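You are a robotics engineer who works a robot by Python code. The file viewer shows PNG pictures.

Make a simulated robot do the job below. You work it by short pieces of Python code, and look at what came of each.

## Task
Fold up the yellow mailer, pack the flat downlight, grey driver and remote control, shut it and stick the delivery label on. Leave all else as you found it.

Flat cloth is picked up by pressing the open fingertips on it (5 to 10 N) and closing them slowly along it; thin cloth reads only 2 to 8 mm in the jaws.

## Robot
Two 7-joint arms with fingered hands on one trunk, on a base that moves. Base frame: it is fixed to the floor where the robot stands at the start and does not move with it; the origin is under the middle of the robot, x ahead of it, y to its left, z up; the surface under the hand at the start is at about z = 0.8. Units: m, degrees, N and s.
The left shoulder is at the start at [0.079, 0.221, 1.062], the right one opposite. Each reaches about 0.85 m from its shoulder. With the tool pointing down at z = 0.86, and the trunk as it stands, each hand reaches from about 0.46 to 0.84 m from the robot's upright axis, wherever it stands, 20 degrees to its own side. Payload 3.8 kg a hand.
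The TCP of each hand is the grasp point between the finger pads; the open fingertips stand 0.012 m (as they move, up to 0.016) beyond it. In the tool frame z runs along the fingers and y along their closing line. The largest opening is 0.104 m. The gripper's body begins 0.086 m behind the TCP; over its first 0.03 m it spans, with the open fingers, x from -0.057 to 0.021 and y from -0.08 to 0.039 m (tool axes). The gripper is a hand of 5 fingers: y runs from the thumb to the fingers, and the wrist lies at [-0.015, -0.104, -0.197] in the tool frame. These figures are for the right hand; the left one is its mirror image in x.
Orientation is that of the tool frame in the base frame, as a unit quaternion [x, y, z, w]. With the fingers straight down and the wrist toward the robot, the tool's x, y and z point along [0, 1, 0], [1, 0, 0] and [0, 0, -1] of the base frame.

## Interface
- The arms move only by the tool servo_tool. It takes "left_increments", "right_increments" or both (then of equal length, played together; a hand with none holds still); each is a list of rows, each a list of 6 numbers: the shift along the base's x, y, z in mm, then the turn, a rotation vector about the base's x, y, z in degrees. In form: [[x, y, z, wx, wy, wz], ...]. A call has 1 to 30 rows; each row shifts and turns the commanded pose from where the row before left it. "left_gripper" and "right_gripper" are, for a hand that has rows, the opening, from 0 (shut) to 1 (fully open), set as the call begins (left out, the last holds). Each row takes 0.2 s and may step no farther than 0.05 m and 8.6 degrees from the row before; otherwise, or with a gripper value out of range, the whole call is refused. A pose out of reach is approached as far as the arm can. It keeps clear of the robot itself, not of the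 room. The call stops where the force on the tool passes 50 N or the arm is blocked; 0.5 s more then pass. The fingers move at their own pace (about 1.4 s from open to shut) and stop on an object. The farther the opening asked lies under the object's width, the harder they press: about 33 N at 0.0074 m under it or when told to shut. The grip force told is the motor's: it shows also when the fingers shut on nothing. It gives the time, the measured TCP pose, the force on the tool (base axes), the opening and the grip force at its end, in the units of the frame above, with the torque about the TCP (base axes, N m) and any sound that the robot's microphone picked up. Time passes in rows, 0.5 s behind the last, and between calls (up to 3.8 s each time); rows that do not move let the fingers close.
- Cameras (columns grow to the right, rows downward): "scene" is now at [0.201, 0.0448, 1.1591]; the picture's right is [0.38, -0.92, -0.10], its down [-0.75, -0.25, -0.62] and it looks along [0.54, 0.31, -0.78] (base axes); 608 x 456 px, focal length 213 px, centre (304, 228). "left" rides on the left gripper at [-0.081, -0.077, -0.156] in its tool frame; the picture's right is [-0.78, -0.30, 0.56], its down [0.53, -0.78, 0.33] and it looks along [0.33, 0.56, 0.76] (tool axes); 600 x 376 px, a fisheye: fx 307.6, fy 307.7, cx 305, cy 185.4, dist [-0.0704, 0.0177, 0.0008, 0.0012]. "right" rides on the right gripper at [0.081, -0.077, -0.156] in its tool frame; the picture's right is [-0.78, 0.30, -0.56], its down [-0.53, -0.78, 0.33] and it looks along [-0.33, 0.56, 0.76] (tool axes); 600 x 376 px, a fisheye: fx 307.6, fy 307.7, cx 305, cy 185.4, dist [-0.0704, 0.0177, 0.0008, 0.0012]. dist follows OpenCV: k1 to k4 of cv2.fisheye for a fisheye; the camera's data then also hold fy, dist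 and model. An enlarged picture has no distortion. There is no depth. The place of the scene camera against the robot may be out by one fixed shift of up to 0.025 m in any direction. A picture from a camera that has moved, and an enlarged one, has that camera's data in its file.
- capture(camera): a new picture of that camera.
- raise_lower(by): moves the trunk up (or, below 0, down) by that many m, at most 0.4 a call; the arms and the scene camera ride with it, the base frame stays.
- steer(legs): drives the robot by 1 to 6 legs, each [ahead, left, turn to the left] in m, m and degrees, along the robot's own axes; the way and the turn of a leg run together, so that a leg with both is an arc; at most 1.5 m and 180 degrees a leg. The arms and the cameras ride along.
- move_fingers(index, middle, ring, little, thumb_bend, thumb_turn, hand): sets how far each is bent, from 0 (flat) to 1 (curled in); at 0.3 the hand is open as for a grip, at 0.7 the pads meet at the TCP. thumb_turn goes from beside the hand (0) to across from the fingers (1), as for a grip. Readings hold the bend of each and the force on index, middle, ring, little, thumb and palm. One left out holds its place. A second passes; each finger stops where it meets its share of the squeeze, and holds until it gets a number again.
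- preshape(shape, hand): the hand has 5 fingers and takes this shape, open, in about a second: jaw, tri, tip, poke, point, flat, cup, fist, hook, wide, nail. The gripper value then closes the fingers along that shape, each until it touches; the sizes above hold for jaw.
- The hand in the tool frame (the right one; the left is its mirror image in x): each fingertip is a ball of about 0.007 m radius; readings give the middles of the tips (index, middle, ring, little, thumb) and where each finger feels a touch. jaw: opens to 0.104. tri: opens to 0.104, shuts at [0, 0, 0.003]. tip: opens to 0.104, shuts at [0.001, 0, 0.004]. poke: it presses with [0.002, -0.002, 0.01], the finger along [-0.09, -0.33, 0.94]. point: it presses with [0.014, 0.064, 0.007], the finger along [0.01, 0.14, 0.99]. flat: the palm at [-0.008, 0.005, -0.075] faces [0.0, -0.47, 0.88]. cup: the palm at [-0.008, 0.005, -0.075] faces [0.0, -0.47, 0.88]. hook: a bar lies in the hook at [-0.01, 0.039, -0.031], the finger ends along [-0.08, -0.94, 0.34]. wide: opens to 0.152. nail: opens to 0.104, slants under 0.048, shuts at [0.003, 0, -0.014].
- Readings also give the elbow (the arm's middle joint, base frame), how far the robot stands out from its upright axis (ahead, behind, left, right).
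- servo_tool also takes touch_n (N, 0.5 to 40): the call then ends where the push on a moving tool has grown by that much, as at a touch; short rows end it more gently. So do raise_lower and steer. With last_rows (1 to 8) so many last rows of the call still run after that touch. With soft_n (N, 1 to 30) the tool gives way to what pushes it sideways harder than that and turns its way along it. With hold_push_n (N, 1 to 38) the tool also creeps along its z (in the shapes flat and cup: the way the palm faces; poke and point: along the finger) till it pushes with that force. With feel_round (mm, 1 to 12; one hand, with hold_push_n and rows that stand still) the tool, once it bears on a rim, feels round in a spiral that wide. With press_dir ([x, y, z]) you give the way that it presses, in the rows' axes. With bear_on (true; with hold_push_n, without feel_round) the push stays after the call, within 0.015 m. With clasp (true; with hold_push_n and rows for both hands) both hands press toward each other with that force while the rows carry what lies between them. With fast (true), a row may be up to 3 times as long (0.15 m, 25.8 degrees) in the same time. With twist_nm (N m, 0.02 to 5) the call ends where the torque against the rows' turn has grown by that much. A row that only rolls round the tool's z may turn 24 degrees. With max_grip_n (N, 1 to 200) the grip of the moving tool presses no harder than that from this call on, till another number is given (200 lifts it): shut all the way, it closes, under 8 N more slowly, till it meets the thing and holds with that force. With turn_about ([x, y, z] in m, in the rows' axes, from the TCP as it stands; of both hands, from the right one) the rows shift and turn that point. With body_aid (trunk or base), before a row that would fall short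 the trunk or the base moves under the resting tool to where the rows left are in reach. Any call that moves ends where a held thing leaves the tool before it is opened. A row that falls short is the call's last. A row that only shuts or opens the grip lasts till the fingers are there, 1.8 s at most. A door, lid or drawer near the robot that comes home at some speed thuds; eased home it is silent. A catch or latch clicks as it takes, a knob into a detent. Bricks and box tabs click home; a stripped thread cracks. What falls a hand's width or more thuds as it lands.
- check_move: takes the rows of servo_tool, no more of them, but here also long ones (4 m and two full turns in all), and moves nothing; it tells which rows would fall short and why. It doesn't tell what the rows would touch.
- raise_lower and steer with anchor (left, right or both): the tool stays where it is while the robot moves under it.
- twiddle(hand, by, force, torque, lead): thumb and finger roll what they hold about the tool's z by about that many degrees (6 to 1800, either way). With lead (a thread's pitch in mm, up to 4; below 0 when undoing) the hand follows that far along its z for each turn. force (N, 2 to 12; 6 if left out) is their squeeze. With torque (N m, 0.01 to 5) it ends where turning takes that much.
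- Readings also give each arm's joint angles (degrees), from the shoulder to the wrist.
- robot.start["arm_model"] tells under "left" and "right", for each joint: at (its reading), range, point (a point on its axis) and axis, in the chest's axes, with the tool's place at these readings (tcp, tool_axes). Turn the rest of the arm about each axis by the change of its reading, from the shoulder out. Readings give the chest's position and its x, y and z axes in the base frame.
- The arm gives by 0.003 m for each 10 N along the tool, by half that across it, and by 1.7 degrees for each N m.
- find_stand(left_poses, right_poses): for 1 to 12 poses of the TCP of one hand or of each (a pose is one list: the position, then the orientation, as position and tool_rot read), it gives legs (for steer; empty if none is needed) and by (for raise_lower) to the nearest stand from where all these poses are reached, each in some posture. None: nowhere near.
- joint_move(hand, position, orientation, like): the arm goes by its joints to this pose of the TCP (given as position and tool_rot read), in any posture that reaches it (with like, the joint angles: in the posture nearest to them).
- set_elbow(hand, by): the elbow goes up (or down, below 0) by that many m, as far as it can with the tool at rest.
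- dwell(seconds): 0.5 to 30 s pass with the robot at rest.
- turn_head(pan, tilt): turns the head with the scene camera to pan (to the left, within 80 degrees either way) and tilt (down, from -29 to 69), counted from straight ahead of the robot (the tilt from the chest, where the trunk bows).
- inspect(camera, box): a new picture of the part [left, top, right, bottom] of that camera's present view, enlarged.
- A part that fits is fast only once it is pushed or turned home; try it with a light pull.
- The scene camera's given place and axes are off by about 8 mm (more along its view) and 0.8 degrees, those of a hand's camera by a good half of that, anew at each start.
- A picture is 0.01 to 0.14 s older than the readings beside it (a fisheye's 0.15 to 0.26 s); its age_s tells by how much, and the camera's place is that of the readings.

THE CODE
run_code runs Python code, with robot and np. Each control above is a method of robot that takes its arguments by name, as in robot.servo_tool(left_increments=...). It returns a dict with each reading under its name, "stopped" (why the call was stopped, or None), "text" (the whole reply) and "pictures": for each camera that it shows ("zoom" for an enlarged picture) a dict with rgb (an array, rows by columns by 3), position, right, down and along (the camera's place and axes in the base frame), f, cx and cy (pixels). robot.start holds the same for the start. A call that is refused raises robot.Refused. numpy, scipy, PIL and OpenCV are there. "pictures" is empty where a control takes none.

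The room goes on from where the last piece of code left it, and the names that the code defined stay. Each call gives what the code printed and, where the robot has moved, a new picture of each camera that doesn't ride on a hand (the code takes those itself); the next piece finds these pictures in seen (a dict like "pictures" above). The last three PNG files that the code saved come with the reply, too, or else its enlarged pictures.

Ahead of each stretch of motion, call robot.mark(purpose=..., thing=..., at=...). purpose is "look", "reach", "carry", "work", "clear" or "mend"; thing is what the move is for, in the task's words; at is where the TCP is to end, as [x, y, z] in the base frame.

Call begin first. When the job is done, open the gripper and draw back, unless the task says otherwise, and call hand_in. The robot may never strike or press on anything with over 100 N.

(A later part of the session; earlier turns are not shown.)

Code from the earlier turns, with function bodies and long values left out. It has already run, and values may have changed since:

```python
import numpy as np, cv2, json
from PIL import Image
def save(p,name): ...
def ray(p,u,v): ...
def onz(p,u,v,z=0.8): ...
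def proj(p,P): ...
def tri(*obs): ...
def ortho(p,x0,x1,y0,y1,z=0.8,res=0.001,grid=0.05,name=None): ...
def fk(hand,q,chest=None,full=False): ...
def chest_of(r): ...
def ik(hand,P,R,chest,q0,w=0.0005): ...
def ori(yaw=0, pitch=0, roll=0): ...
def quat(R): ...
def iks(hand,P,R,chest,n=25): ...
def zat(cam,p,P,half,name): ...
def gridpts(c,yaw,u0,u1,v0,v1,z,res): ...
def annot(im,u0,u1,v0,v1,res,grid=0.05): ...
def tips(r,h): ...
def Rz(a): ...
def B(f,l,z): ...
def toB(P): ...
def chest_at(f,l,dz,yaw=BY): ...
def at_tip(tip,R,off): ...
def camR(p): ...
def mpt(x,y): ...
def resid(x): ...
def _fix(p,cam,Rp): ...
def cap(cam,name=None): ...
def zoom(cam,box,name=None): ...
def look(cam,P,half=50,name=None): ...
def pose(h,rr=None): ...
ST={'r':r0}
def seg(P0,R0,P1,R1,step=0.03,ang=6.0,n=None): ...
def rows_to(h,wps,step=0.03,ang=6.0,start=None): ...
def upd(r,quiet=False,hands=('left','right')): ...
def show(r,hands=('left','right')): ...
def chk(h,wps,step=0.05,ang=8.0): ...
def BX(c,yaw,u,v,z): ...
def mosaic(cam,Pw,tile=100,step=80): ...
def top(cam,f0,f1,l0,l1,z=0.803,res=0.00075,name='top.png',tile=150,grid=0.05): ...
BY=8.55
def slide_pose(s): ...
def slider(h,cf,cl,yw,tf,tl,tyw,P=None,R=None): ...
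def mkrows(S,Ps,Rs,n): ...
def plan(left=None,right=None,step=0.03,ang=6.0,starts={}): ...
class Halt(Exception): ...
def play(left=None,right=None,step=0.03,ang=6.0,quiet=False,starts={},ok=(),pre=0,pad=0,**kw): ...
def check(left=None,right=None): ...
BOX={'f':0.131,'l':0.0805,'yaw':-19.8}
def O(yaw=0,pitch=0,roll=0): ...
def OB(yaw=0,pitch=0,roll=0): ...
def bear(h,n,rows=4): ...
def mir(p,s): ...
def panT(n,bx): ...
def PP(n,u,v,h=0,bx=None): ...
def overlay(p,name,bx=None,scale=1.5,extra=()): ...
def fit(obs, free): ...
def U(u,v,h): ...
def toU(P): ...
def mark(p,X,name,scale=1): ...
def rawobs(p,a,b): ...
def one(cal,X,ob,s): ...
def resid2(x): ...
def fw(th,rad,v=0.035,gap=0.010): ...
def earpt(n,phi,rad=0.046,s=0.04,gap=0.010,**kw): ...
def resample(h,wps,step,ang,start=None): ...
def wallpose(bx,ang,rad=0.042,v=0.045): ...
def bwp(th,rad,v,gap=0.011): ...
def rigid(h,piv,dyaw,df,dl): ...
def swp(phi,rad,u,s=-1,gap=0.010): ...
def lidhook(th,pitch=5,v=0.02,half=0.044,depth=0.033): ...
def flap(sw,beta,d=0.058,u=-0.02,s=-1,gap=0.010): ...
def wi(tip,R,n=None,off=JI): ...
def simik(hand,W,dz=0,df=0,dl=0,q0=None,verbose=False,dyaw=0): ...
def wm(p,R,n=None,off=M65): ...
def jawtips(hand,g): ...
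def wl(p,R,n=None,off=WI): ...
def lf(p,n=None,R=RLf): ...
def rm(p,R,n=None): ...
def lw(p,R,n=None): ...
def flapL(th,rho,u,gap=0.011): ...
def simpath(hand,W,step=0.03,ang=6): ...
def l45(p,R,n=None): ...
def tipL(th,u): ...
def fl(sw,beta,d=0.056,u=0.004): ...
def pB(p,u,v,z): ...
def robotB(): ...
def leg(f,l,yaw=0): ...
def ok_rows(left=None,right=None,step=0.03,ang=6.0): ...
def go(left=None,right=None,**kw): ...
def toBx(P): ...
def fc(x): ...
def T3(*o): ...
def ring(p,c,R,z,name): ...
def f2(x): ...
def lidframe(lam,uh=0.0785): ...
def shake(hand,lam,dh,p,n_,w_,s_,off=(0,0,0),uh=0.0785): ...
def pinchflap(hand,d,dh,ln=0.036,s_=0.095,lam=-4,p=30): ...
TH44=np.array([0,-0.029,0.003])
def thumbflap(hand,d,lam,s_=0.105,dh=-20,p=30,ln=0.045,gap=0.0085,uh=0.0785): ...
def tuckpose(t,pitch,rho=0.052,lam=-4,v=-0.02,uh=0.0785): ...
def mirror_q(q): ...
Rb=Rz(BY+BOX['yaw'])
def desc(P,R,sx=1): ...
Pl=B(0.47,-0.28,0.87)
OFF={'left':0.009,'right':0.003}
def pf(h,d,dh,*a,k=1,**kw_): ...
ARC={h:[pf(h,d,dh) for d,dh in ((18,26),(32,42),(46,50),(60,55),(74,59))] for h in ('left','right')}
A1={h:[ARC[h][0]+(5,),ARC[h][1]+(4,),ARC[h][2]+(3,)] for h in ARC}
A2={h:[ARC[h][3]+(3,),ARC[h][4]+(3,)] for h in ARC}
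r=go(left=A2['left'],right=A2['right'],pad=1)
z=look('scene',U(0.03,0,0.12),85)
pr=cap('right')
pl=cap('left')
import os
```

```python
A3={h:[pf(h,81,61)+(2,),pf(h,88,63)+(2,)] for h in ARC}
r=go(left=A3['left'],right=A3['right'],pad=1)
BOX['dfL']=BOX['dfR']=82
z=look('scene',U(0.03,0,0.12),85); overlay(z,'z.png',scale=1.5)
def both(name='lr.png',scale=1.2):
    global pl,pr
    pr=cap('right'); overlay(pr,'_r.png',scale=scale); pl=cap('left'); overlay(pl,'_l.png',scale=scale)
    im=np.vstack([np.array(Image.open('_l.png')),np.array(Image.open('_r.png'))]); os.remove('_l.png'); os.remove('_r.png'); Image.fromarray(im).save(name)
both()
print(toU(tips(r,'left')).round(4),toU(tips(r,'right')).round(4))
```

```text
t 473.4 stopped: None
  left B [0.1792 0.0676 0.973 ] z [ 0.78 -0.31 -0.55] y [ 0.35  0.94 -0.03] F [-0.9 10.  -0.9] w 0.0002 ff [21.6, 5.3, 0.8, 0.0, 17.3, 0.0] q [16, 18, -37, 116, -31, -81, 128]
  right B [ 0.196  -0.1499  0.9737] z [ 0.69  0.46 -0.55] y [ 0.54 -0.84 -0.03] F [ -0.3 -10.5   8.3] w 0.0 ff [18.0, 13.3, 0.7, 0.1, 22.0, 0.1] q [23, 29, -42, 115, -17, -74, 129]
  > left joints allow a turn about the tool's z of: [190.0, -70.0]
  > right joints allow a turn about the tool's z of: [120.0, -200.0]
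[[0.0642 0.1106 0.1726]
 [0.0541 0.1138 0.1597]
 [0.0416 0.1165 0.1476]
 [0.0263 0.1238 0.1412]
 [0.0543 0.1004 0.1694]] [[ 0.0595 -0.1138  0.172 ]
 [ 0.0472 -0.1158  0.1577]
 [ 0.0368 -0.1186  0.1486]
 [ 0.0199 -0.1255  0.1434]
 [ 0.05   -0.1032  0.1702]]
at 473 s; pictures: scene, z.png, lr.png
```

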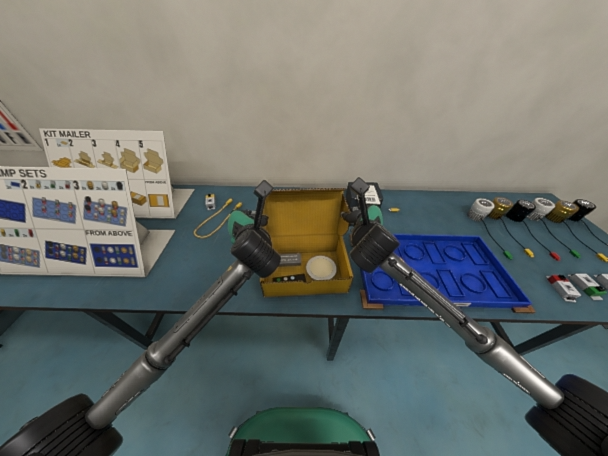

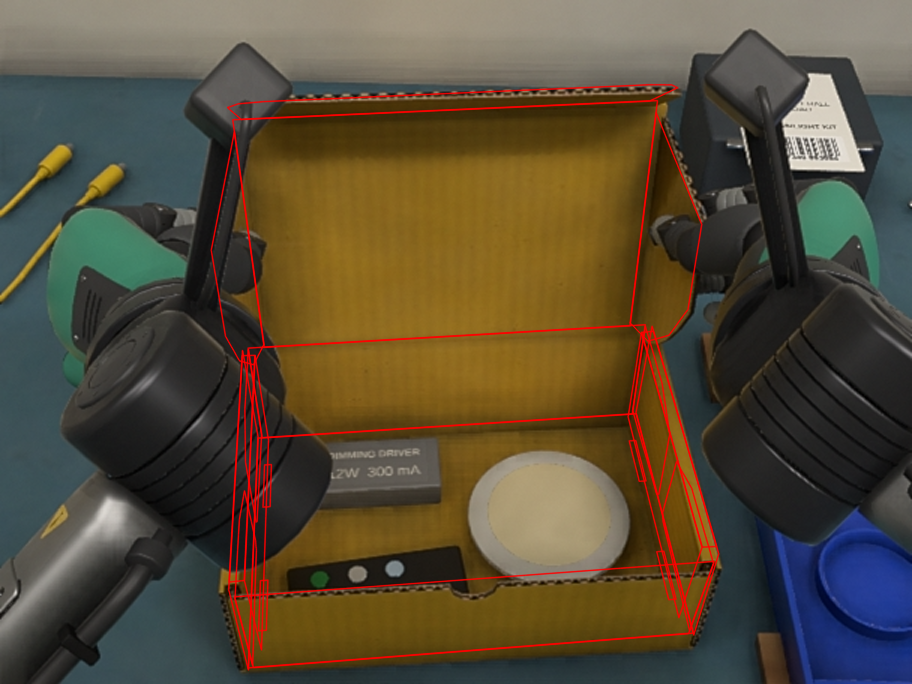

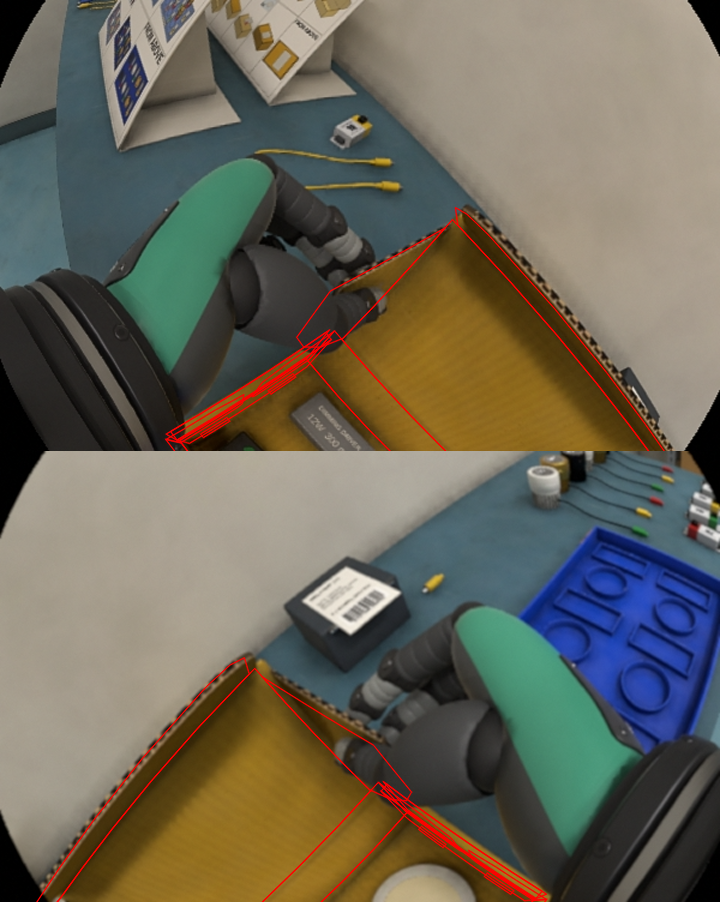

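```python
def th(h,n_,w_,dh,s_=0.105,lam=-4,p=30,uh=0.0785,k=1):
    P,R=shake(h,lam,dh,p,n_,w_,s_,TH44,uh); return P+Rb[:,0]*OFF[h]*k,R
OUT={h:[pf(h,76,58)+(3,),pf(h,62,51)+(2,),pf(h,48,40,0.06)+(3,),pf(h,42,28,0.088)+(3,),th(h,-0.05,-0.084,10)+(4,)] for h in ARC}
for h in OUT:
    print(h); W=simpath(h,OUT[h]); o=simik(h,W,verbose=False)
    for (P,R),q in zip(W,o):
        T=P+jawtips(h,0.42)@R.T; H,n,rr,vv=lidframe(-4); sg=1 if h=='right' else -1
        c=lambda X:np.array([(X-H)@n-OFF[h],(X-H)@vv*sg+0.104,(X-H)@rr]).round(3)
        print(q.round(0).astype(int),'thumb',c(T[4]),'index',c(T[0]))
check(OUT['left'],OUT['right'])
```

```text
left
[ 16  20 -36 116 -29 -79 127   0   0] thumb [-0.05   0.02   0.095] index [-0.019 -0.029  0.1  ]
[ 15  21 -36 117 -27 -78 126   0   0] thumb [-0.05   0.018  0.095] index [-0.017 -0.03   0.1  ]
[ 15  22 -35 118 -24 -76 125   0   0] thumb [-0.05   0.016  0.096] index [-0.016 -0.031  0.1  ]
[ 14  25 -33 119 -20 -72 123   0   0] thumb [-0.05   0.011  0.096] index [-0.013 -0.034  0.1  ]
[ 14  28 -32 120 -16 -69 122   0   0] thumb [-0.05   0.006  0.096] index [-0.011 -0.037  0.1  ]
[ 12  32 -30 121 -11 -65 120   0   0] thumb [-0.056 -0.003  0.096] index [-0.014 -0.043  0.1  ]
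[ 11  37 -28 122  -5 -60 119   0   0] thumb [-0.061 -0.012  0.096] index [-0.017 -0.05   0.1  ]
[ 10  41 -26 123   0 -56 117   0   0] thumb [-0.067 -0.021  0.096] index [-0.02  -0.056  0.1  ]
[  8  46 -25 124   6 -50 116   0   0] thumb [-0.073 -0.031  0.096] index [-0.024 -0.062  0.1  ]
[  7  51 -24 123  12 -45 114   0   0] thumb [-0.079 -0.042  0.096] index [-0.027 -0.069  0.1  ]
[  6  57 -23 123  18 -38 112   0   0] thumb [-0.085 -0.052  0.096] index [-0.031 -0.076  0.1  ]
[ 11  61 -26 119  27 -32 106   0   0] thumb [-0.076 -0.06   0.098] index [-0.021 -0.079  0.103]
[ 18  65 -32 114  40 -26  97   0   0] thumb [-0.068 -0.068  0.101] index [-0.011 -0.083  0.105]
[ 25  67 -39 109  58 -21  81   0   0] thumb [-0.059 -0.076  0.103] index [-0.002 -0.087  0.108]
[ 27  65 -38 104  81 -22  56   0   0] thumb [-0.05  -0.084  0.106] index [ 0.008 -0.09   0.11 ]
right
[ 23  30 -42 115 -15 -72 128   0   0] thumb [-0.049  0.02   0.095] index [-0.018 -0.029  0.1  ]
[ 23  31 -41 116 -13 -70 127   0   0] thumb [-0.05   0.018  0.095] index [-0.017 -0.03   0.1  ]
[ 23  33 -41 116 -11 -67 126   0   0] thumb [-0.05   0.016  0.095] index [-0.016 -0.031  0.1  ]
[ 23  35 -40 116  -7 -63 124   0   0] thumb [-0.05   0.011  0.095] index [-0.013 -0.034  0.1  ]
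[ 23  38 -39 115  -2 -59 122   0   0] thumb [-0.05   0.006  0.095] index [-0.011 -0.037  0.1  ]
[ 23  42 -38 116   3 -54 120   0   0] thumb [-0.056 -0.003  0.095] index [-0.014 -0.043  0.1  ]
[ 23  46 -38 116   8 -49 118   0   0] thumb [-0.061 -0.012  0.095] index [-0.017 -0.05   0.1  ]
[ 23  51 -38 116  14 -43 116   0   0] thumb [-0.067 -0.021  0.095] index [-0.02  -0.056  0.1  ]
[ 24  55 -39 115  20 -37 112   0   0] thumb [-0.073 -0.031  0.095] index [-0.024 -0.062  0.1  ]
[ 26  59 -41 114  28 -31 107   0   0] thumb [-0.079 -0.042  0.095] index [-0.027 -0.069  0.1  ]
[ 30  64 -45 112  38 -25 100   0   0] thumb [-0.085 -0.052  0.095] index [-0.031 -0.076  0.1  ]
[ 37  65 -52 107  56 -20  84   0   0] thumb [-0.076 -0.06   0.098] index [-0.021 -0.079  0.102]
[ 40  63 -52 101  79 -21  59   0   0] thumb [-0.068 -0.068  0.1  ] index [-0.011 -0.083  0.105]
[ 39  59 -46  95  95 -27  39   0   0] thumb [-0.059 -0.076  0.103] index [-0.002 -0.087  0.107]
[ 39  54 -42  88 104 -35  26   0   0] thumb [-0.05  -0.084  0.105] index [ 0.008 -0.09   0.11 ]
every row is in reach
at 473 s; pictures: scene
```

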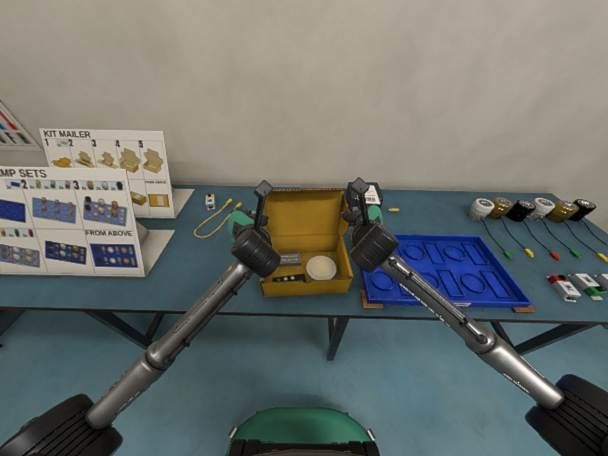

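```python
OUT={h:[pf(h,76,58)+(3,),pf(h,62,51)+(2,),pf(h,48,40,0.06,p=34)+(3,),pf(h,42,27,0.086,p=40)+(3,),th(h,-0.046,-0.080,6,p=36)+(4,)] for h in ARC}
robot.mark(purpose='reach',thing='outer faces of the dust flaps and back of the lid',at=[float(x) for x in OUT['right'][-1][0]])
r=go(left=OUT['left'],right=OUT['right'],left_gripper=0.29,right_gripper=0.42,pad=2)
BOX['dfL']=BOX['dfR']=40
z=look('scene',U(0.03,0,0.12),85); overlay(z,'z.png',scale=1.5)
both()
print(r['left_fingertips'],r['right_fingertips'])
```

```text
t 477.3 stopped: None
  left B [0.1936 0.1448 0.9836] z [ 0.11 -0.8  -0.6 ] y [ 0.98  0.19 -0.07] F [0.6 0.1 0.4] w 0.0434 ff [0.0, 0.1, 0.0, 0.0, 0.0, 0.0] q [29, 59, -33, 101, 79, -35, 49]
  right B [ 0.2231 -0.2224  0.9797] z [-0.06  0.81 -0.59] y [ 1.    0.01 -0.08] F [-0.2  0.4  0. ] w 0.0437 ff [0.1, 0.1, 0.1, 0.0, 0.0, 0.0] q [45, 52, -45, 85, 99, -41, 25]
  > left joints allow a turn about the tool's z of: [120.0, -150.0]
  > right joints allow a turn about the tool's z of: [120.0, -70.0]
[[-0.0062, 0.0299, 0.0038], [0.0121, 0.0289, 0.004], [0.0268, 0.0304, -0.0002], [0.0432, 0.0324, -0.0115], [0.0008, -0.0302, 0.0027]] [[0.0053, 0.029, 0.0035], [-0.0116, 0.0291, 0.0045], [-0.0275, 0.03, 0.0001], [-0.0421, 0.0309, -0.0125], [-0.0003, -0.0297, 0.0026]]
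at 477 s; pictures: scene, z.png, lr.png
```

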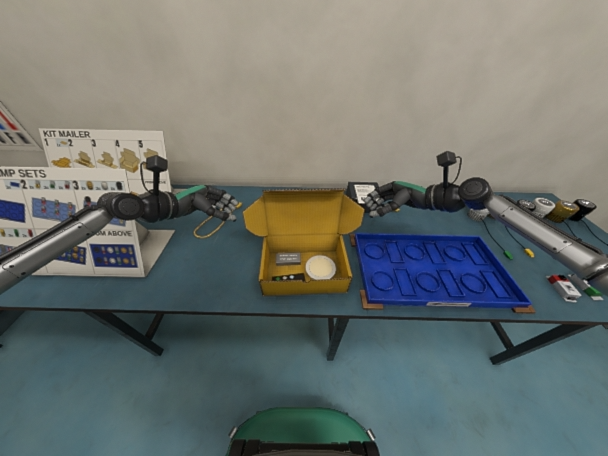

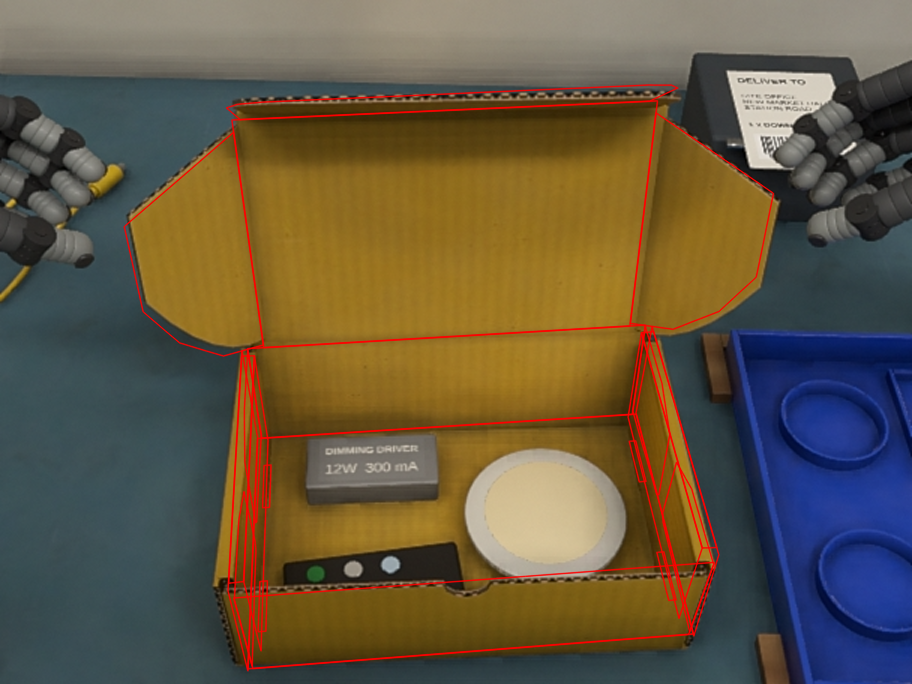

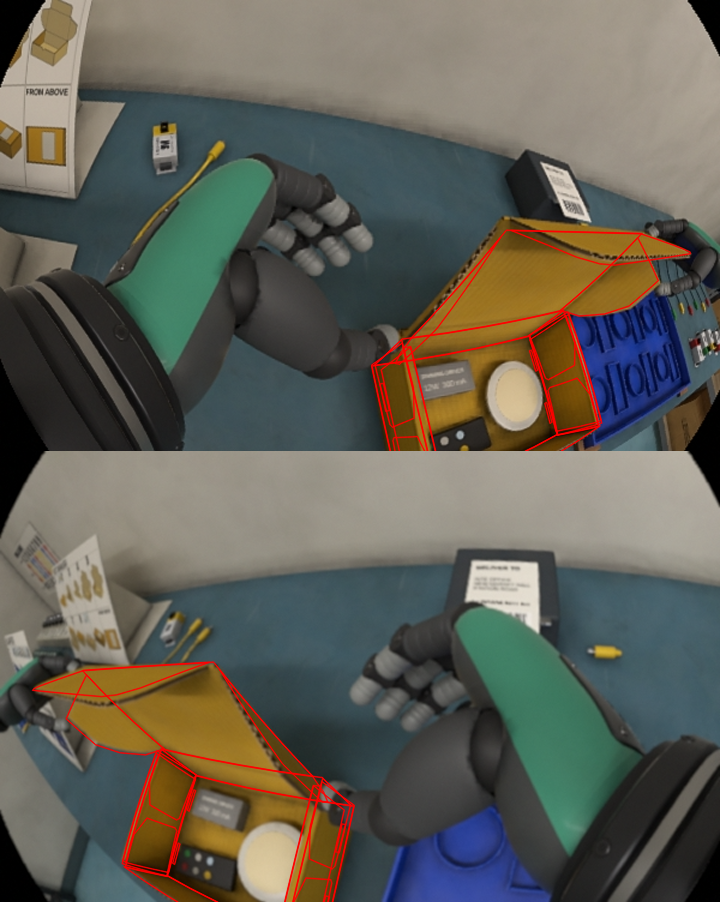

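```python
Z1=look('scene',U(0.02,0.09,0.12),46); Z2=look('scene',U(0.02,-0.09,0.12),46)
Z1=zoom('scene',[230,178,326,304]); Z2=zoom('scene',[286,178,382,304])
print(Z1['rgb'].shape)
im=np.hstack([Z1['rgb'],Z2['rgb']]); Image.fromarray(im).resize((im.shape[1]*3//2,im.shape[0]*3//2),Image.BICUBIC).save('z.png')
ZL=look('left',U(0.04,0.06,0.13),120,'l.png'); ZR=look('right',U(0.04,-0.06,0.13),120,'r.png')
```

```text
(456, 608, 3)
at 477 s; pictures: z.png, l.png, r.png
```

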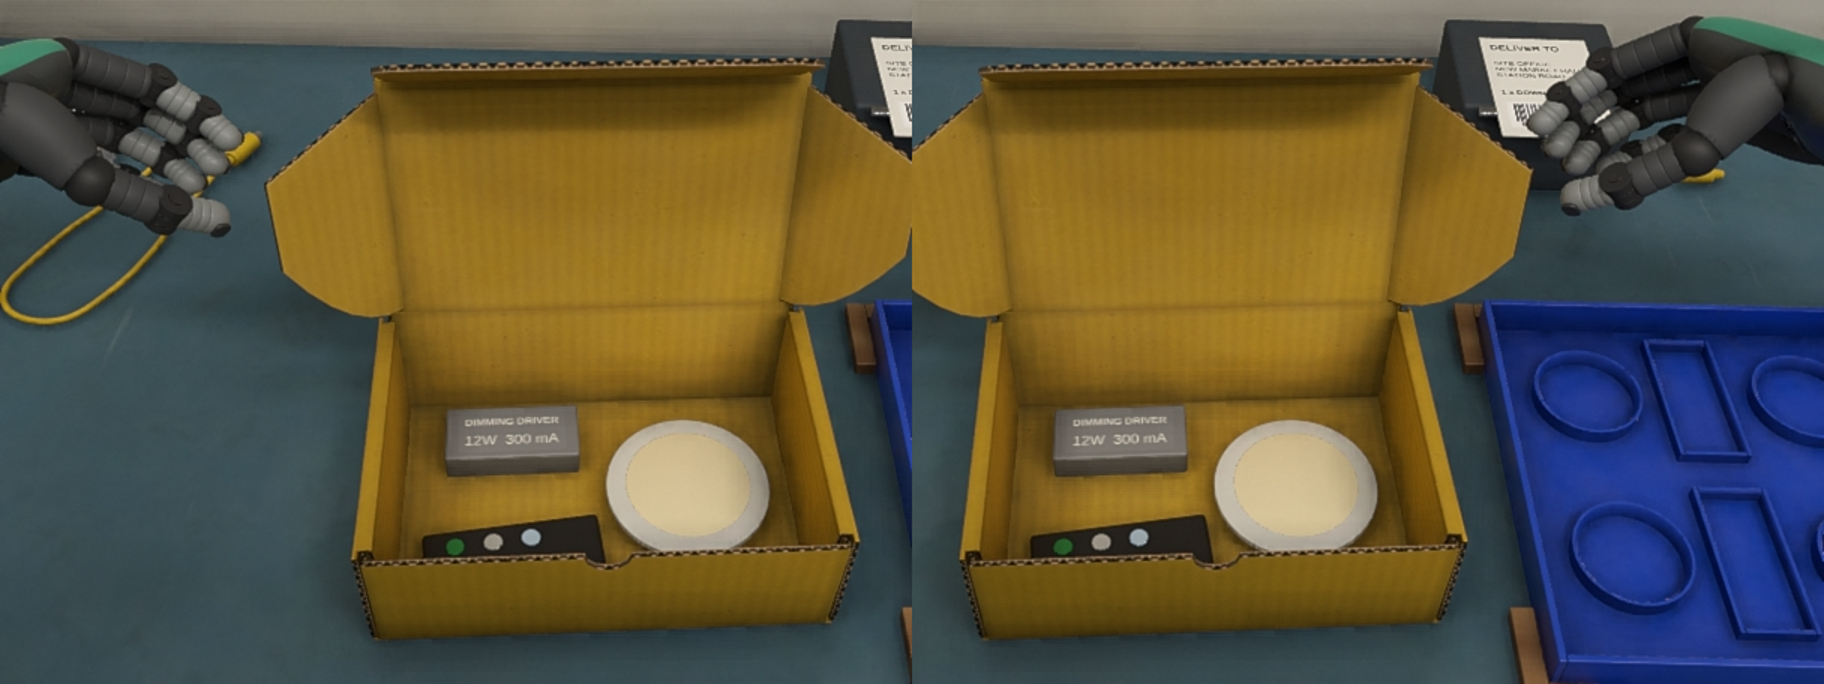

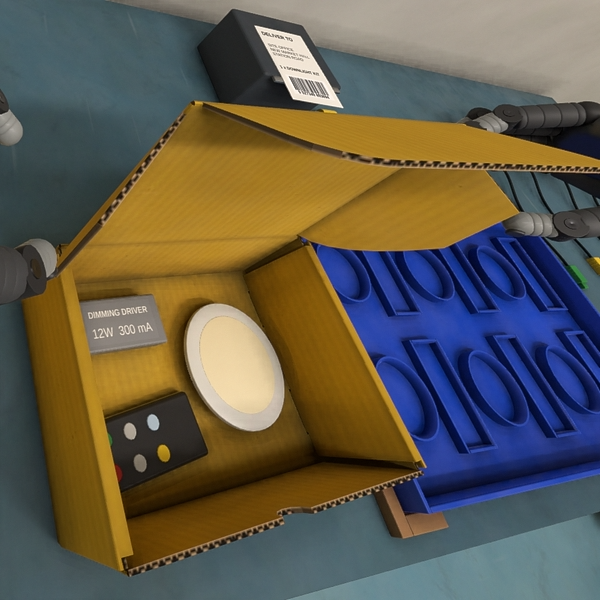

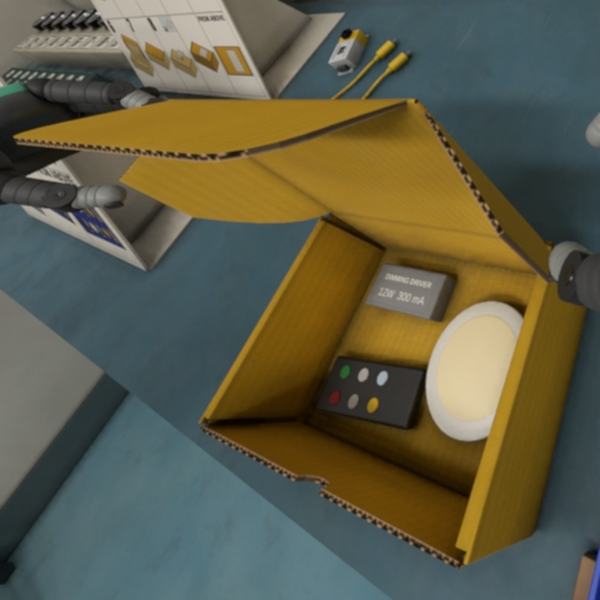

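```python
k=1/1.5
obs=[(Z1,'fw',-0.149,0.113,357*k,564*k),(Z1,'fw',-0.149,-0.113,856*k,546*k),(Z1,'dfL',0.263,0.17,266*k,183*k),(Z1,'dfL',0.212,0.17,282*k,273*k),
 (Z2,'dfR',0.263,-0.17,620*k,170*k),(Z2,'dfR',0.212,-0.17,603*k,257*k),(Z1,'fw',-0.0745,0.113,374*k,638*k),(Z1,'fw',-0.0745,-0.113,831*k,622*k),
 (ZL,'fw',-0.149,0.113,128,573),(ZL,'fw',-0.149,-0.113,424,472),(ZL,'dfL',0.263,0.17,112,207),(ZL,'dfR',0.263,-0.17,521,211),(ZL,'lid',0.2927,0.104,194,101),
 (ZR,'fw',-0.149,0.113,202,427),(ZR,'fw',-0.149,-0.113,461,565),(ZR,'dfL',0.263,0.17,120,181),(ZR,'dfL',0.212,0.17,192,218),(ZR,'dfR',0.263,-0.17,501,232),(ZR,'dfR',0.212,-0.17,548,279),(ZR,'lid',0.2927,-0.104,415,100)]
B0=dict(BOX)
for nm,sel in (('scene',obs[:8]),('left',obs[8:13]),('right',obs[13:])):
    BOX.update(B0); print(nm); fit(sel,['f','l','yaw','lid','dfL','dfR'])
BOX.update(B0); fit(obs,['f','l','yaw','lid','dfL','dfR','fw','dz'])
overlay(ZL,'l.png',scale=1.3); overlay(ZR,'r.png',scale=1.3); overlay(z,'z.png')
```

```text
scene
{'f': 0.1321, 'l': -0.0452, 'yaw': 3.2, 'lid': -3.0, 'dfL': 40.4, 'dfR': 39.9} res mm [1.8 2.9 0.7 0.8 0.1 0.5 3.6 2.8]
left
{'f': 0.1372, 'l': -0.0467, 'yaw': 2.8, 'lid': -4.1, 'dfL': 42.2, 'dfR': 42.8} res mm [1.7 1.3 2.8 0.4 2.7]
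right
{'f': 0.1336, 'l': -0.0477, 'yaw': 4.1, 'lid': -2.8, 'dfL': 43.5, 'dfR': 40.8} res mm [0.5 0.9 1.2 0.7 0.1 1.  1. ]
{'f': 0.1313, 'l': -0.0458, 'yaw': 3.3, 'lid': -4.6, 'dfL': 42.4, 'dfR': 39.8, 'fw': 89.6, 'dz': -0.0007} res mm [2.8 2.3 1.5 2.2 2.1 1.8 4.5 2.1 2.9 2.8 8.4 1.1 2.2 3.4 2.8 4.4 3.5 0.8 1.5 1.8]
at 477 s; pictures: l.png, r.png, z.png
```

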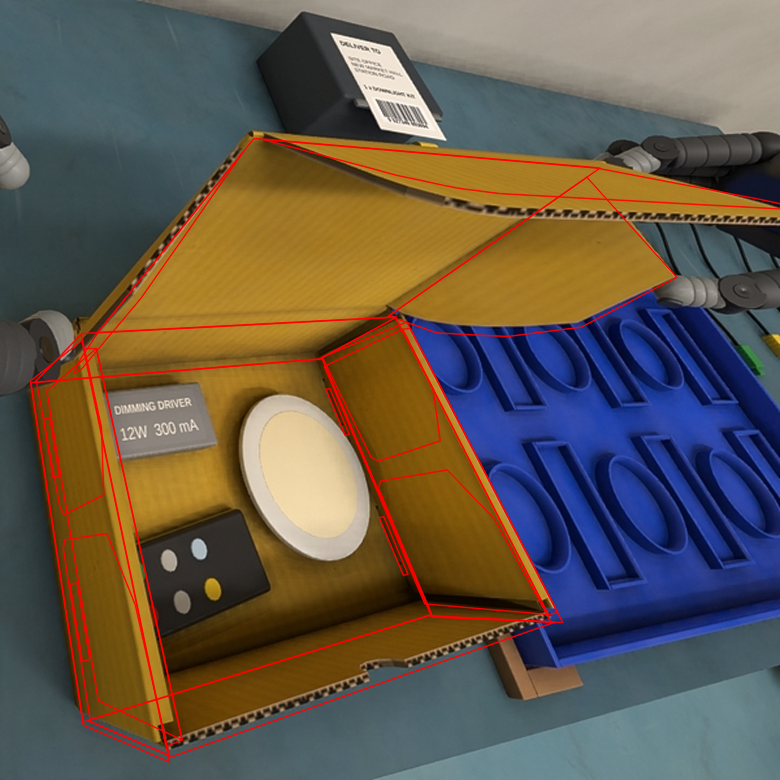

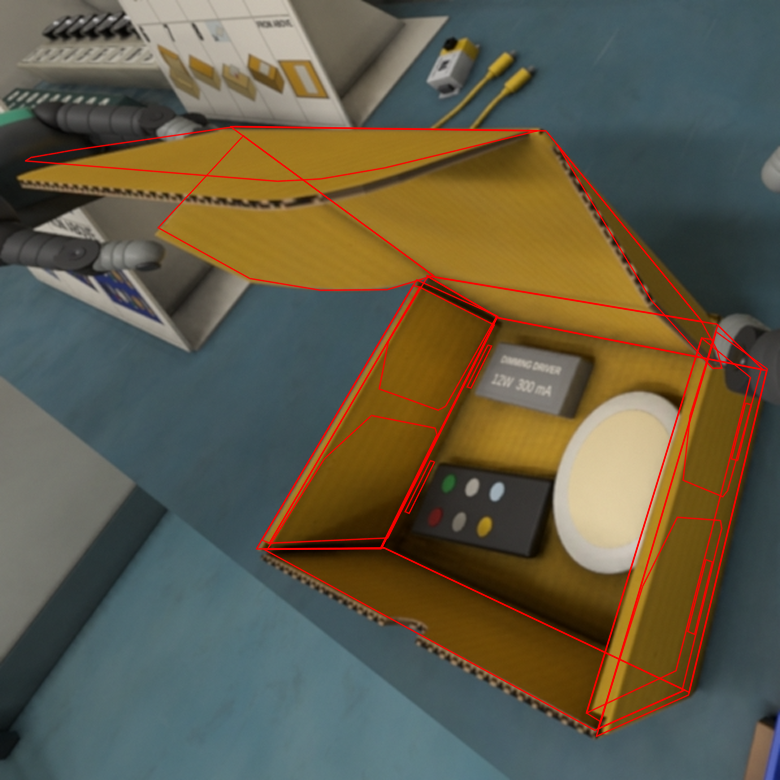

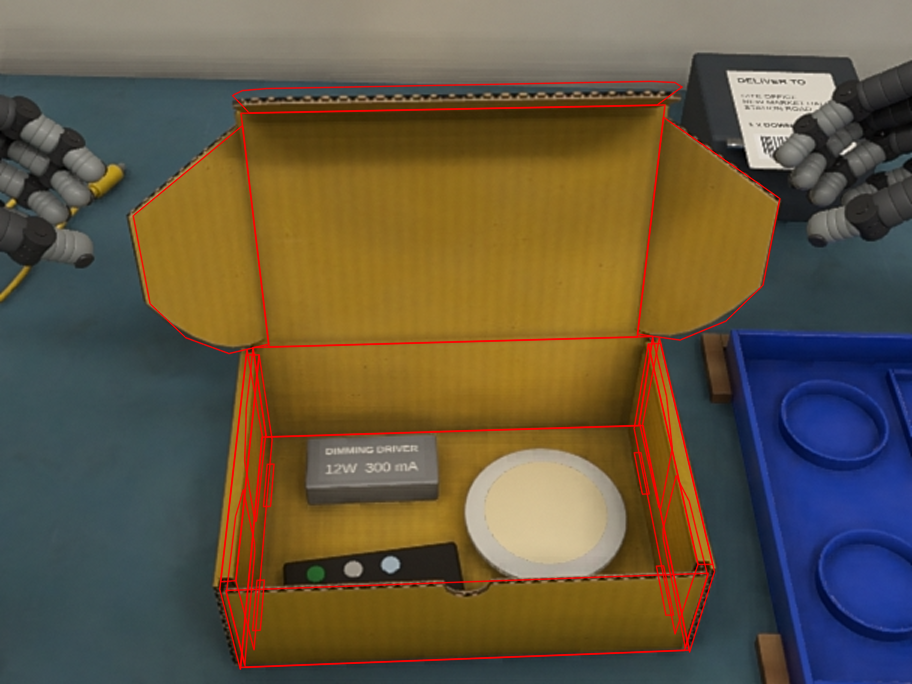

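```python
BOX.update(f=0.1335,l=-0.0465,yaw=3.3,fw=87.5,dz=0,lid=-3.3,dfL=41,dfR=41,tuck=60)
Rb=Rz(BY+BOX['yaw']); OFF={'left':0.002,'right':0.0}
def tf(h,d,lam,s_,dh,ln=0.045,gap=0.0085,p=30,uh=0.080):
    a=np.radians(d); return th(h,-ln*np.sin(a)+gap*np.cos(a),-ln*np.cos(a)-gap*np.sin(a),dh,s_,lam,p,uh)
PUSH={h:[th(h,-0.027,-0.068,-4,0.109,-7.5,32,0.080)+(3,),tf(h,42,-7.5,0.110,-12,0.054)+(3,),tf(h,58,-7.5,0.110,-16,0.050)+(2,),tf(h,76,-7.5,0.109,-20,0.047)+(3,),tf(h,96,-7,0.108,-24,0.044)+(4,)] for h in ARC}
CLOSE={h:[tf(h,96,lam,s_,-24,0.044) for lam,s_ in ((2,0.106),(12,0.104),(24,0.102),(36,0.100),(46,0.099),(56,0.098))] for h in ARC}
def rel(h,P,R,lam,g=0.42):
    T=P+jawtips(h,g)@R.T; H,n,rr,vv=lidframe(lam,0.080); sg=1 if h=='right' else -1
    return np.array([[(X-H)@n,(X-H)@vv*sg+0.104,(X-H)@rr] for X in T]).round(3)
for h in ARC:
    print(h); W=simpath(h,PUSH[h]+CLOSE[h]); o=simik(h,W); print(o[::2].round(0).astype(int))
    print(rel(h,*PUSH[h][-1][:2],-7)); print(desc(*CLOSE[h][-1],1 if h=='right' else -1))
check(PUSH['left']+CLOSE['left'],PUSH['right']+CLOSE['right'])
```

```text
left
[[ 32  55 -33  96  87 -39  40   0   0]
 [ 38  46 -32  82  97 -49  25   0   0]
 [ 40  42 -32  78 101 -54  18   0   0]
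 [ 42  39 -32  74 103 -58  14   0   0]
 [ 43  38 -33  73 104 -60  12   0   0]
 [ 44  36 -33  72 104 -62  11   0   0]
 [ 45  35 -34  70 104 -63   9   0   0]
 [ 46  33 -34  68 105 -65   7   0   0]
 [ 38  37 -31  79 104 -58   1   0   0]
 [ 29  39 -27  88 105 -51 -10   0   0]
 [ 20  38 -22  93 106 -46 -24   0   0]
 [ 12  34 -16  96 109 -44 -42   0   0]
 [  5  29 -11  95 113 -46 -61   0   0]]
[[ 0.009  0.023  0.113]
 [ 0.013  0.016  0.098]
 [ 0.018  0.005  0.085]
 [ 0.026 -0.013  0.08 ]
 [-0.043 -0.004  0.108]]
[-0.01   0.098  0.113] z [ 0.22 -0.79 -0.57] y [ 0.51 -0.41  0.76] wrist [-0.094  0.303  0.143] cam [-0.151  0.216  0.17 ]
right
[[ 46  49 -44  81 103 -45  21   0   0]
 [ 49  44 -43  71 107 -52  14   0   0]
 [ 51  40 -43  66 110 -57   9   0   0]
 [ 52  37 -43  62 112 -61   5   0   0]
 [ 53  35 -43  61 112 -64   4   0   0]
 [ 54  33 -44  60 113 -66   2   0   0]
 [ 55  32 -44  58 113 -67   1   0   0]
 [ 55  30 -44  56 113 -68  -1   0   0]
 [ 48  35 -41  69 113 -61  -7   0   0]
 [ 39  39 -36  79 114 -54 -17   0   0]
 [ 29  40 -31  85 116 -50 -31   0   0]
 [ 21  38 -25  88 119 -48 -48   0   0]
 [ 14  33 -19  88 122 -50 -66   0   0]]
[[ 0.007  0.023  0.113]
 [ 0.011  0.016  0.098]
 [ 0.016  0.005  0.085]
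 [ 0.024 -0.013  0.079]
 [-0.045 -0.004  0.108]]
[-0.012 -0.098  0.113] z [ 0.22  0.79 -0.57] y [0.51 0.41 0.76] wrist [-0.096 -0.303  0.143] cam [-0.153 -0.216  0.17 ]
every row is in reach
at 477 s; pictures: scene
```

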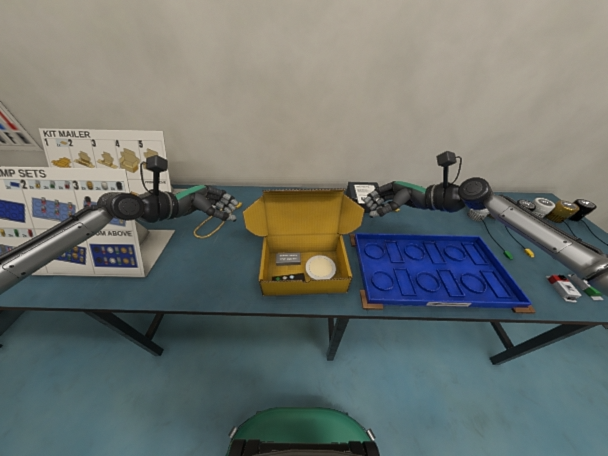

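```python
def th(h,n_,w_,dh,s_=0.105,lam=-4,p=30,uh=0.0785,op=0.044):
    P,R=shake(h,lam,dh,p,n_,w_,s_,(0,-0.0075-op/2,0.003),uh); return P+Rb[:,0]*OFF[h],R
def tf(h,d,lam,s_,dh,ln=0.045,gap=0.0085,p=30,uh=0.080,op=0.044):
    a=np.radians(d); return th(h,-ln*np.sin(a)+gap*np.cos(a),-ln*np.cos(a)-gap*np.sin(a),dh,s_,lam,p,uh,op)
op=0.053
PUSH={h:[th(h,-0.027,-0.068,-4,0.109,-7.5,32,0.080,op)+(3,),tf(h,42,-7.5,0.110,-12,0.054,op=op)+(3,),tf(h,58,-7.5,0.110,-16,0.050,op=op)+(2,),tf(h,76,-7.5,0.109,-20,0.047,op=op)+(3,),tf(h,96,-7,0.108,-23,0.044,op=op)+(4,)] for h in ARC}
robot.mark(purpose='work',thing='dust flaps of the yellow mailer',at=[float(x) for x in PUSH['right'][-1][0]])
r=go(left=PUSH['left'],right=PUSH['right'],left_gripper=op/0.152,right_gripper=op/0.104,pad=2)
BOX['dfL']=BOX['dfR']=95
z=look('scene',U(0.03,0,0.12),85); overlay(z,'z.png',scale=1.5)
both()
```

```text
t 480.9 stopped: None
  left B [0.2114 0.0568 0.9844] z [-0.36 -0.82 -0.46] y [ 0.93 -0.34 -0.12] F [-0.4  1.9  0.5] w 0.0534 ff [0.1, 0.0, 0.0, 0.0, 2.9, 0.1] q [46, 33, -35, 67, 104, -64, 7]
  right B [ 0.2213 -0.1388  0.9852] z [-0.44  0.77 -0.46] y [ 0.89  0.44 -0.11] F [ 0.2 -2.7 -0.7] w 0.0533 ff [0.0, 0.0, 0.0, 0.0, 3.2, 0.1] q [55, 29, -43, 56, 112, -68, 0]
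  > left joints allow a turn about the tool's z of: [40.0, -100.0]
  > right joints allow a turn about the tool's z of: [90.0, -30.0]
at 481 s; pictures: scene, z.png, lr.png
```

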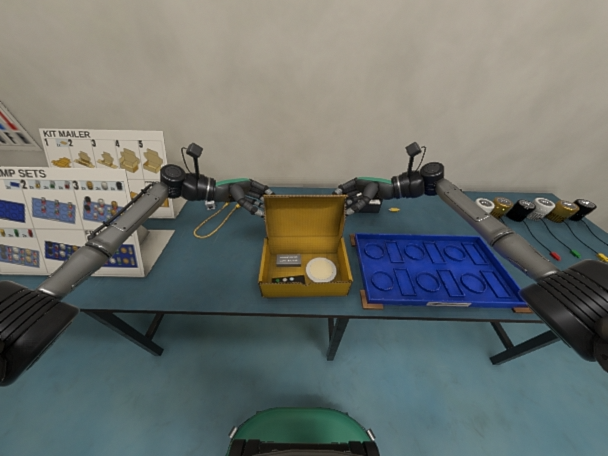

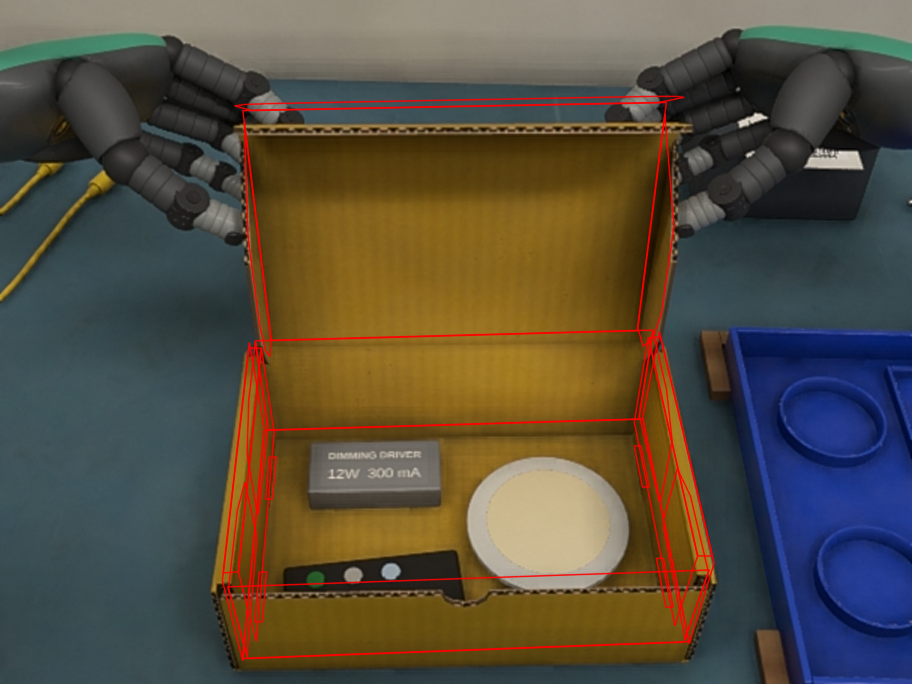

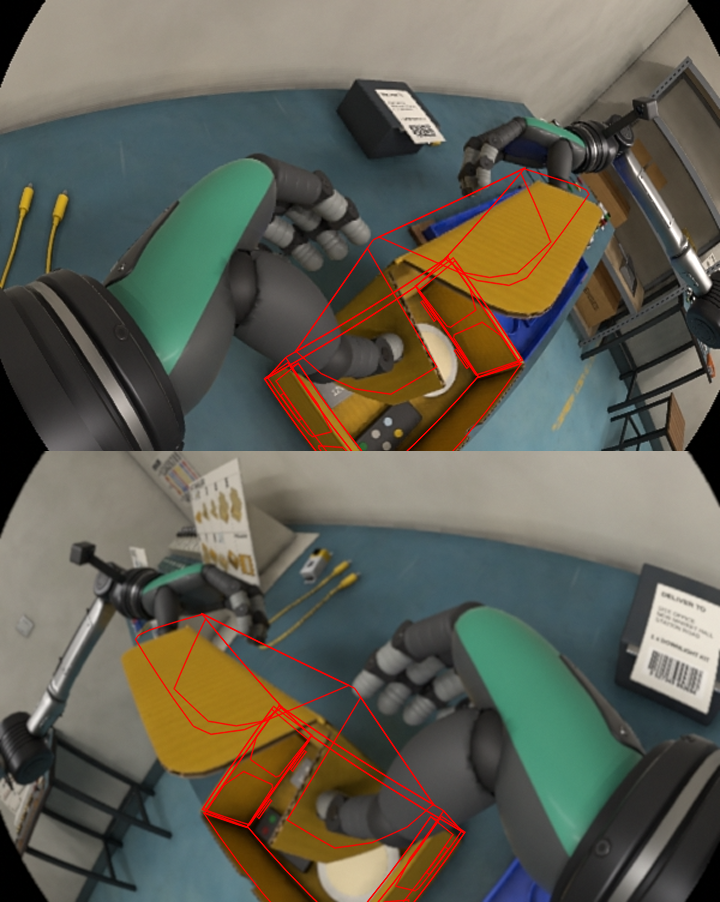

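```python
Z1=look('scene',U(0.0,0,0.11),70); Image.fromarray(Z1['rgb']).resize((1216,912),Image.BICUBIC).save('z.png')
ZL=look('left',U(0.04,0.09,0.17),110,'l.png'); ZR=look('right',U(0.04,-0.09,0.17),110,'r.png')
```

```text
at 481 s; pictures: z.png, l.png, r.png
```

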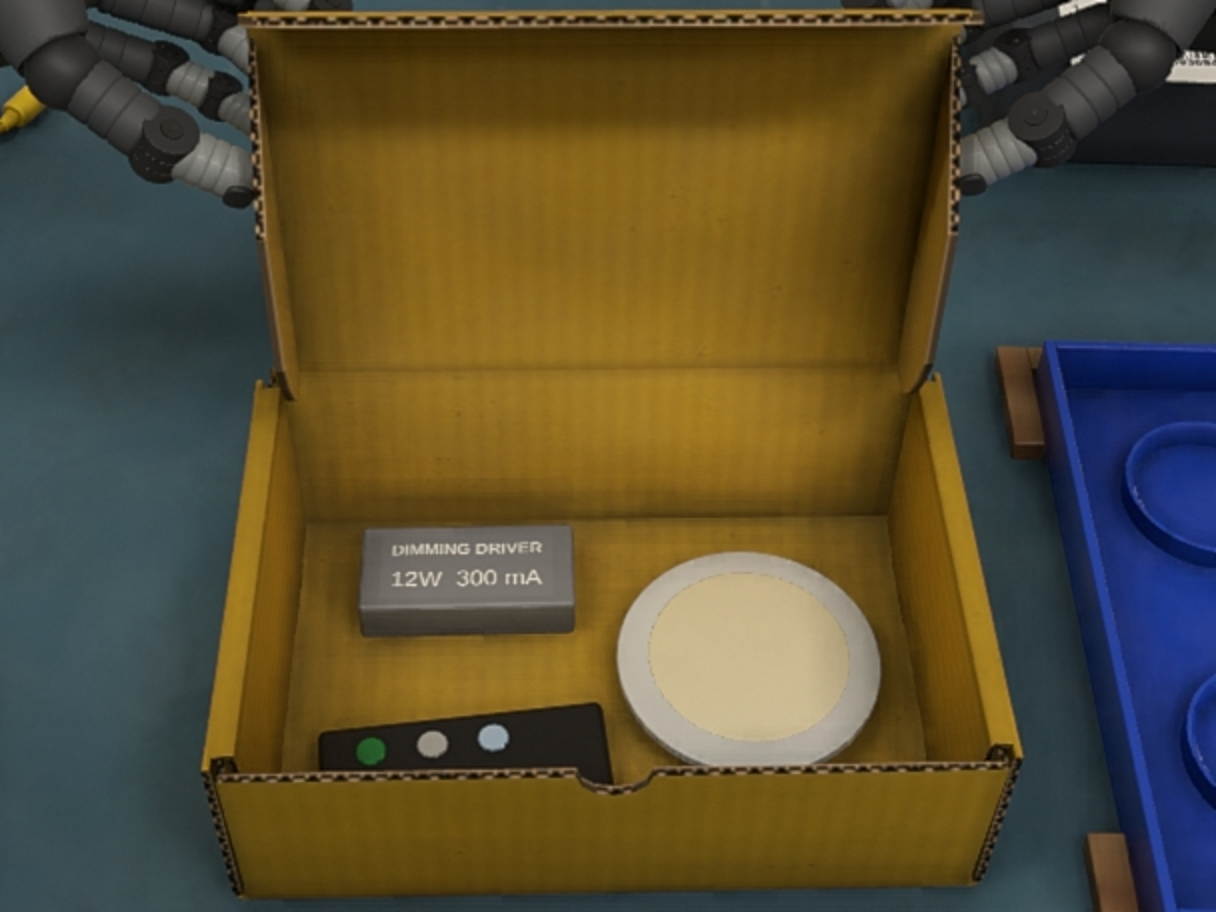

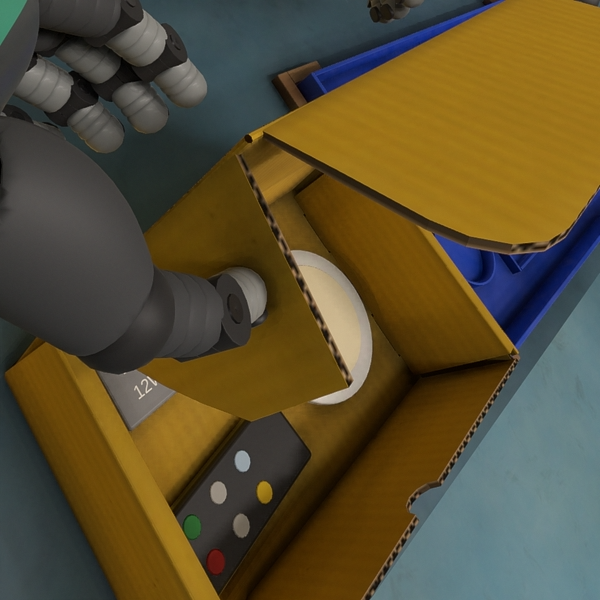

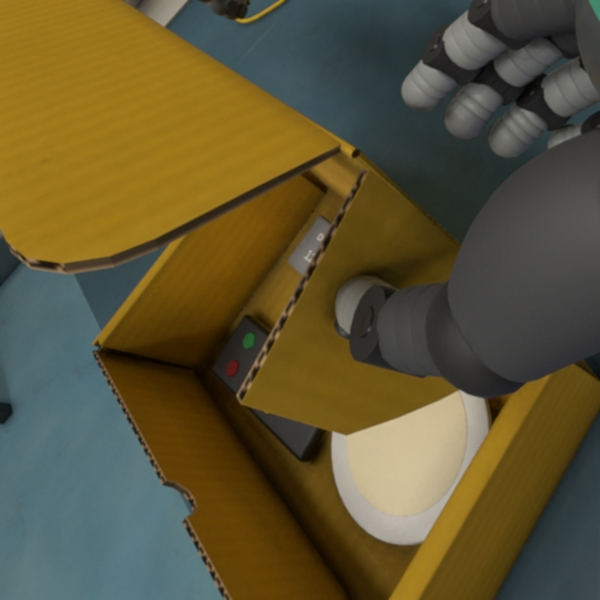

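```python
k=0.5
obs=[(Z1,'fw',-0.149,0.113,208*k,778*k),(Z1,'fw',-0.149,-0.113,1016*k,765*k),(Z1,'dfL',0.263,0.17,260*k,237*k),(Z1,'dfR',0.263,-0.17,954*k,235*k),(Z1,'dfL',0.286,0.104,251*k,42*k),(Z1,'dfR',0.286,-0.104,957*k,42*k),
 (Z1,'dfL',0.212,0.17,280*k,372*k),(Z1,'dfR',0.212,-0.17,928*k,366*k),
 (ZL,'fw',-0.149,-0.113,516,358),(ZL,'dfL',0.263,0.17,350,384),(ZL,'dfL',0.286,0.104,241,156),(ZL,'lid',0.2927,0.104,248,139),(ZL,'dfL',0.212,0.17,256,419),
 (ZR,'fw',-0.149,0.113,96,351),(ZR,'dfR',0.263,-0.17,241,400),(ZR,'dfR',0.286,-0.104,365,173),(ZR,'lid',0.2927,-0.104,356,153),(ZR,'dfR',0.212,-0.17,346,432)]
B0=dict(BOX); B0.update(lid=3,dfL=91,dfR=91)
for nm,sel,fr in (('scene',obs[:8],['f','l','yaw','lid','dfL','dfR']),('left',obs[8:13],['f','l','lid','dfL']),('right',obs[13:],['f','l','lid','dfR'])):
    BOX.update(B0); print(nm); fit(sel,fr)
    if nm=='scene': B0['yaw']=BOX['yaw']
BOX.update(B0); fit(obs,['f','l','yaw','lid','dfL','dfR'])
overlay(ZL,'l.png',scale=1.1); overlay(ZR,'r.png',scale=1.1); overlay(Z1,'z.png')
lam=BOX['bw']+BOX['lid']-90; print('lam',lam)
for h in ARC: print(rel(h,*pose(h),lam,0.51))
```

```text
scene
{'f': 0.1251, 'l': -0.0463, 'yaw': 1.8, 'lid': 1.4, 'dfL': 96.0, 'dfR': 97.3} res mm [2.1 2.6 1.3 0.6 1.3 2.1 0.3 0.5]
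left
{'f': 0.1293, 'l': -0.0472, 'lid': 2.4, 'dfL': 95.7} res mm [1.3 0.3 1.  1.4 1. ]
right
{'f': 0.1267, 'l': -0.0469, 'lid': 1.1, 'dfR': 97.0} res mm [2.9 0.6 2.  1.7 1.7]
{'f': 0.1271, 'l': -0.0467, 'yaw': 2.2, 'lid': 1.6, 'dfL': 95.8, 'dfR': 97.1} res mm [3.4 2.3 1.  0.8 1.8 3.4 0.4 1.2 2.4 1.5 0.5 1.8 1.2 2.6 0.6 1.4 1.5 1.2]
lam -2.630358238646693
[[ 0.032  0.022  0.11 ]
 [ 0.035  0.015  0.095]
 [ 0.038  0.004  0.082]
 [ 0.045 -0.014  0.076]
 [-0.029 -0.007  0.111]]
[[ 0.034  0.028  0.111]
 [ 0.037  0.02   0.096]
 [ 0.041  0.01   0.083]
 [ 0.048 -0.008  0.077]
 [-0.026 -0.003  0.111]]
at 481 s; pictures: l.png, r.png, z.png
```

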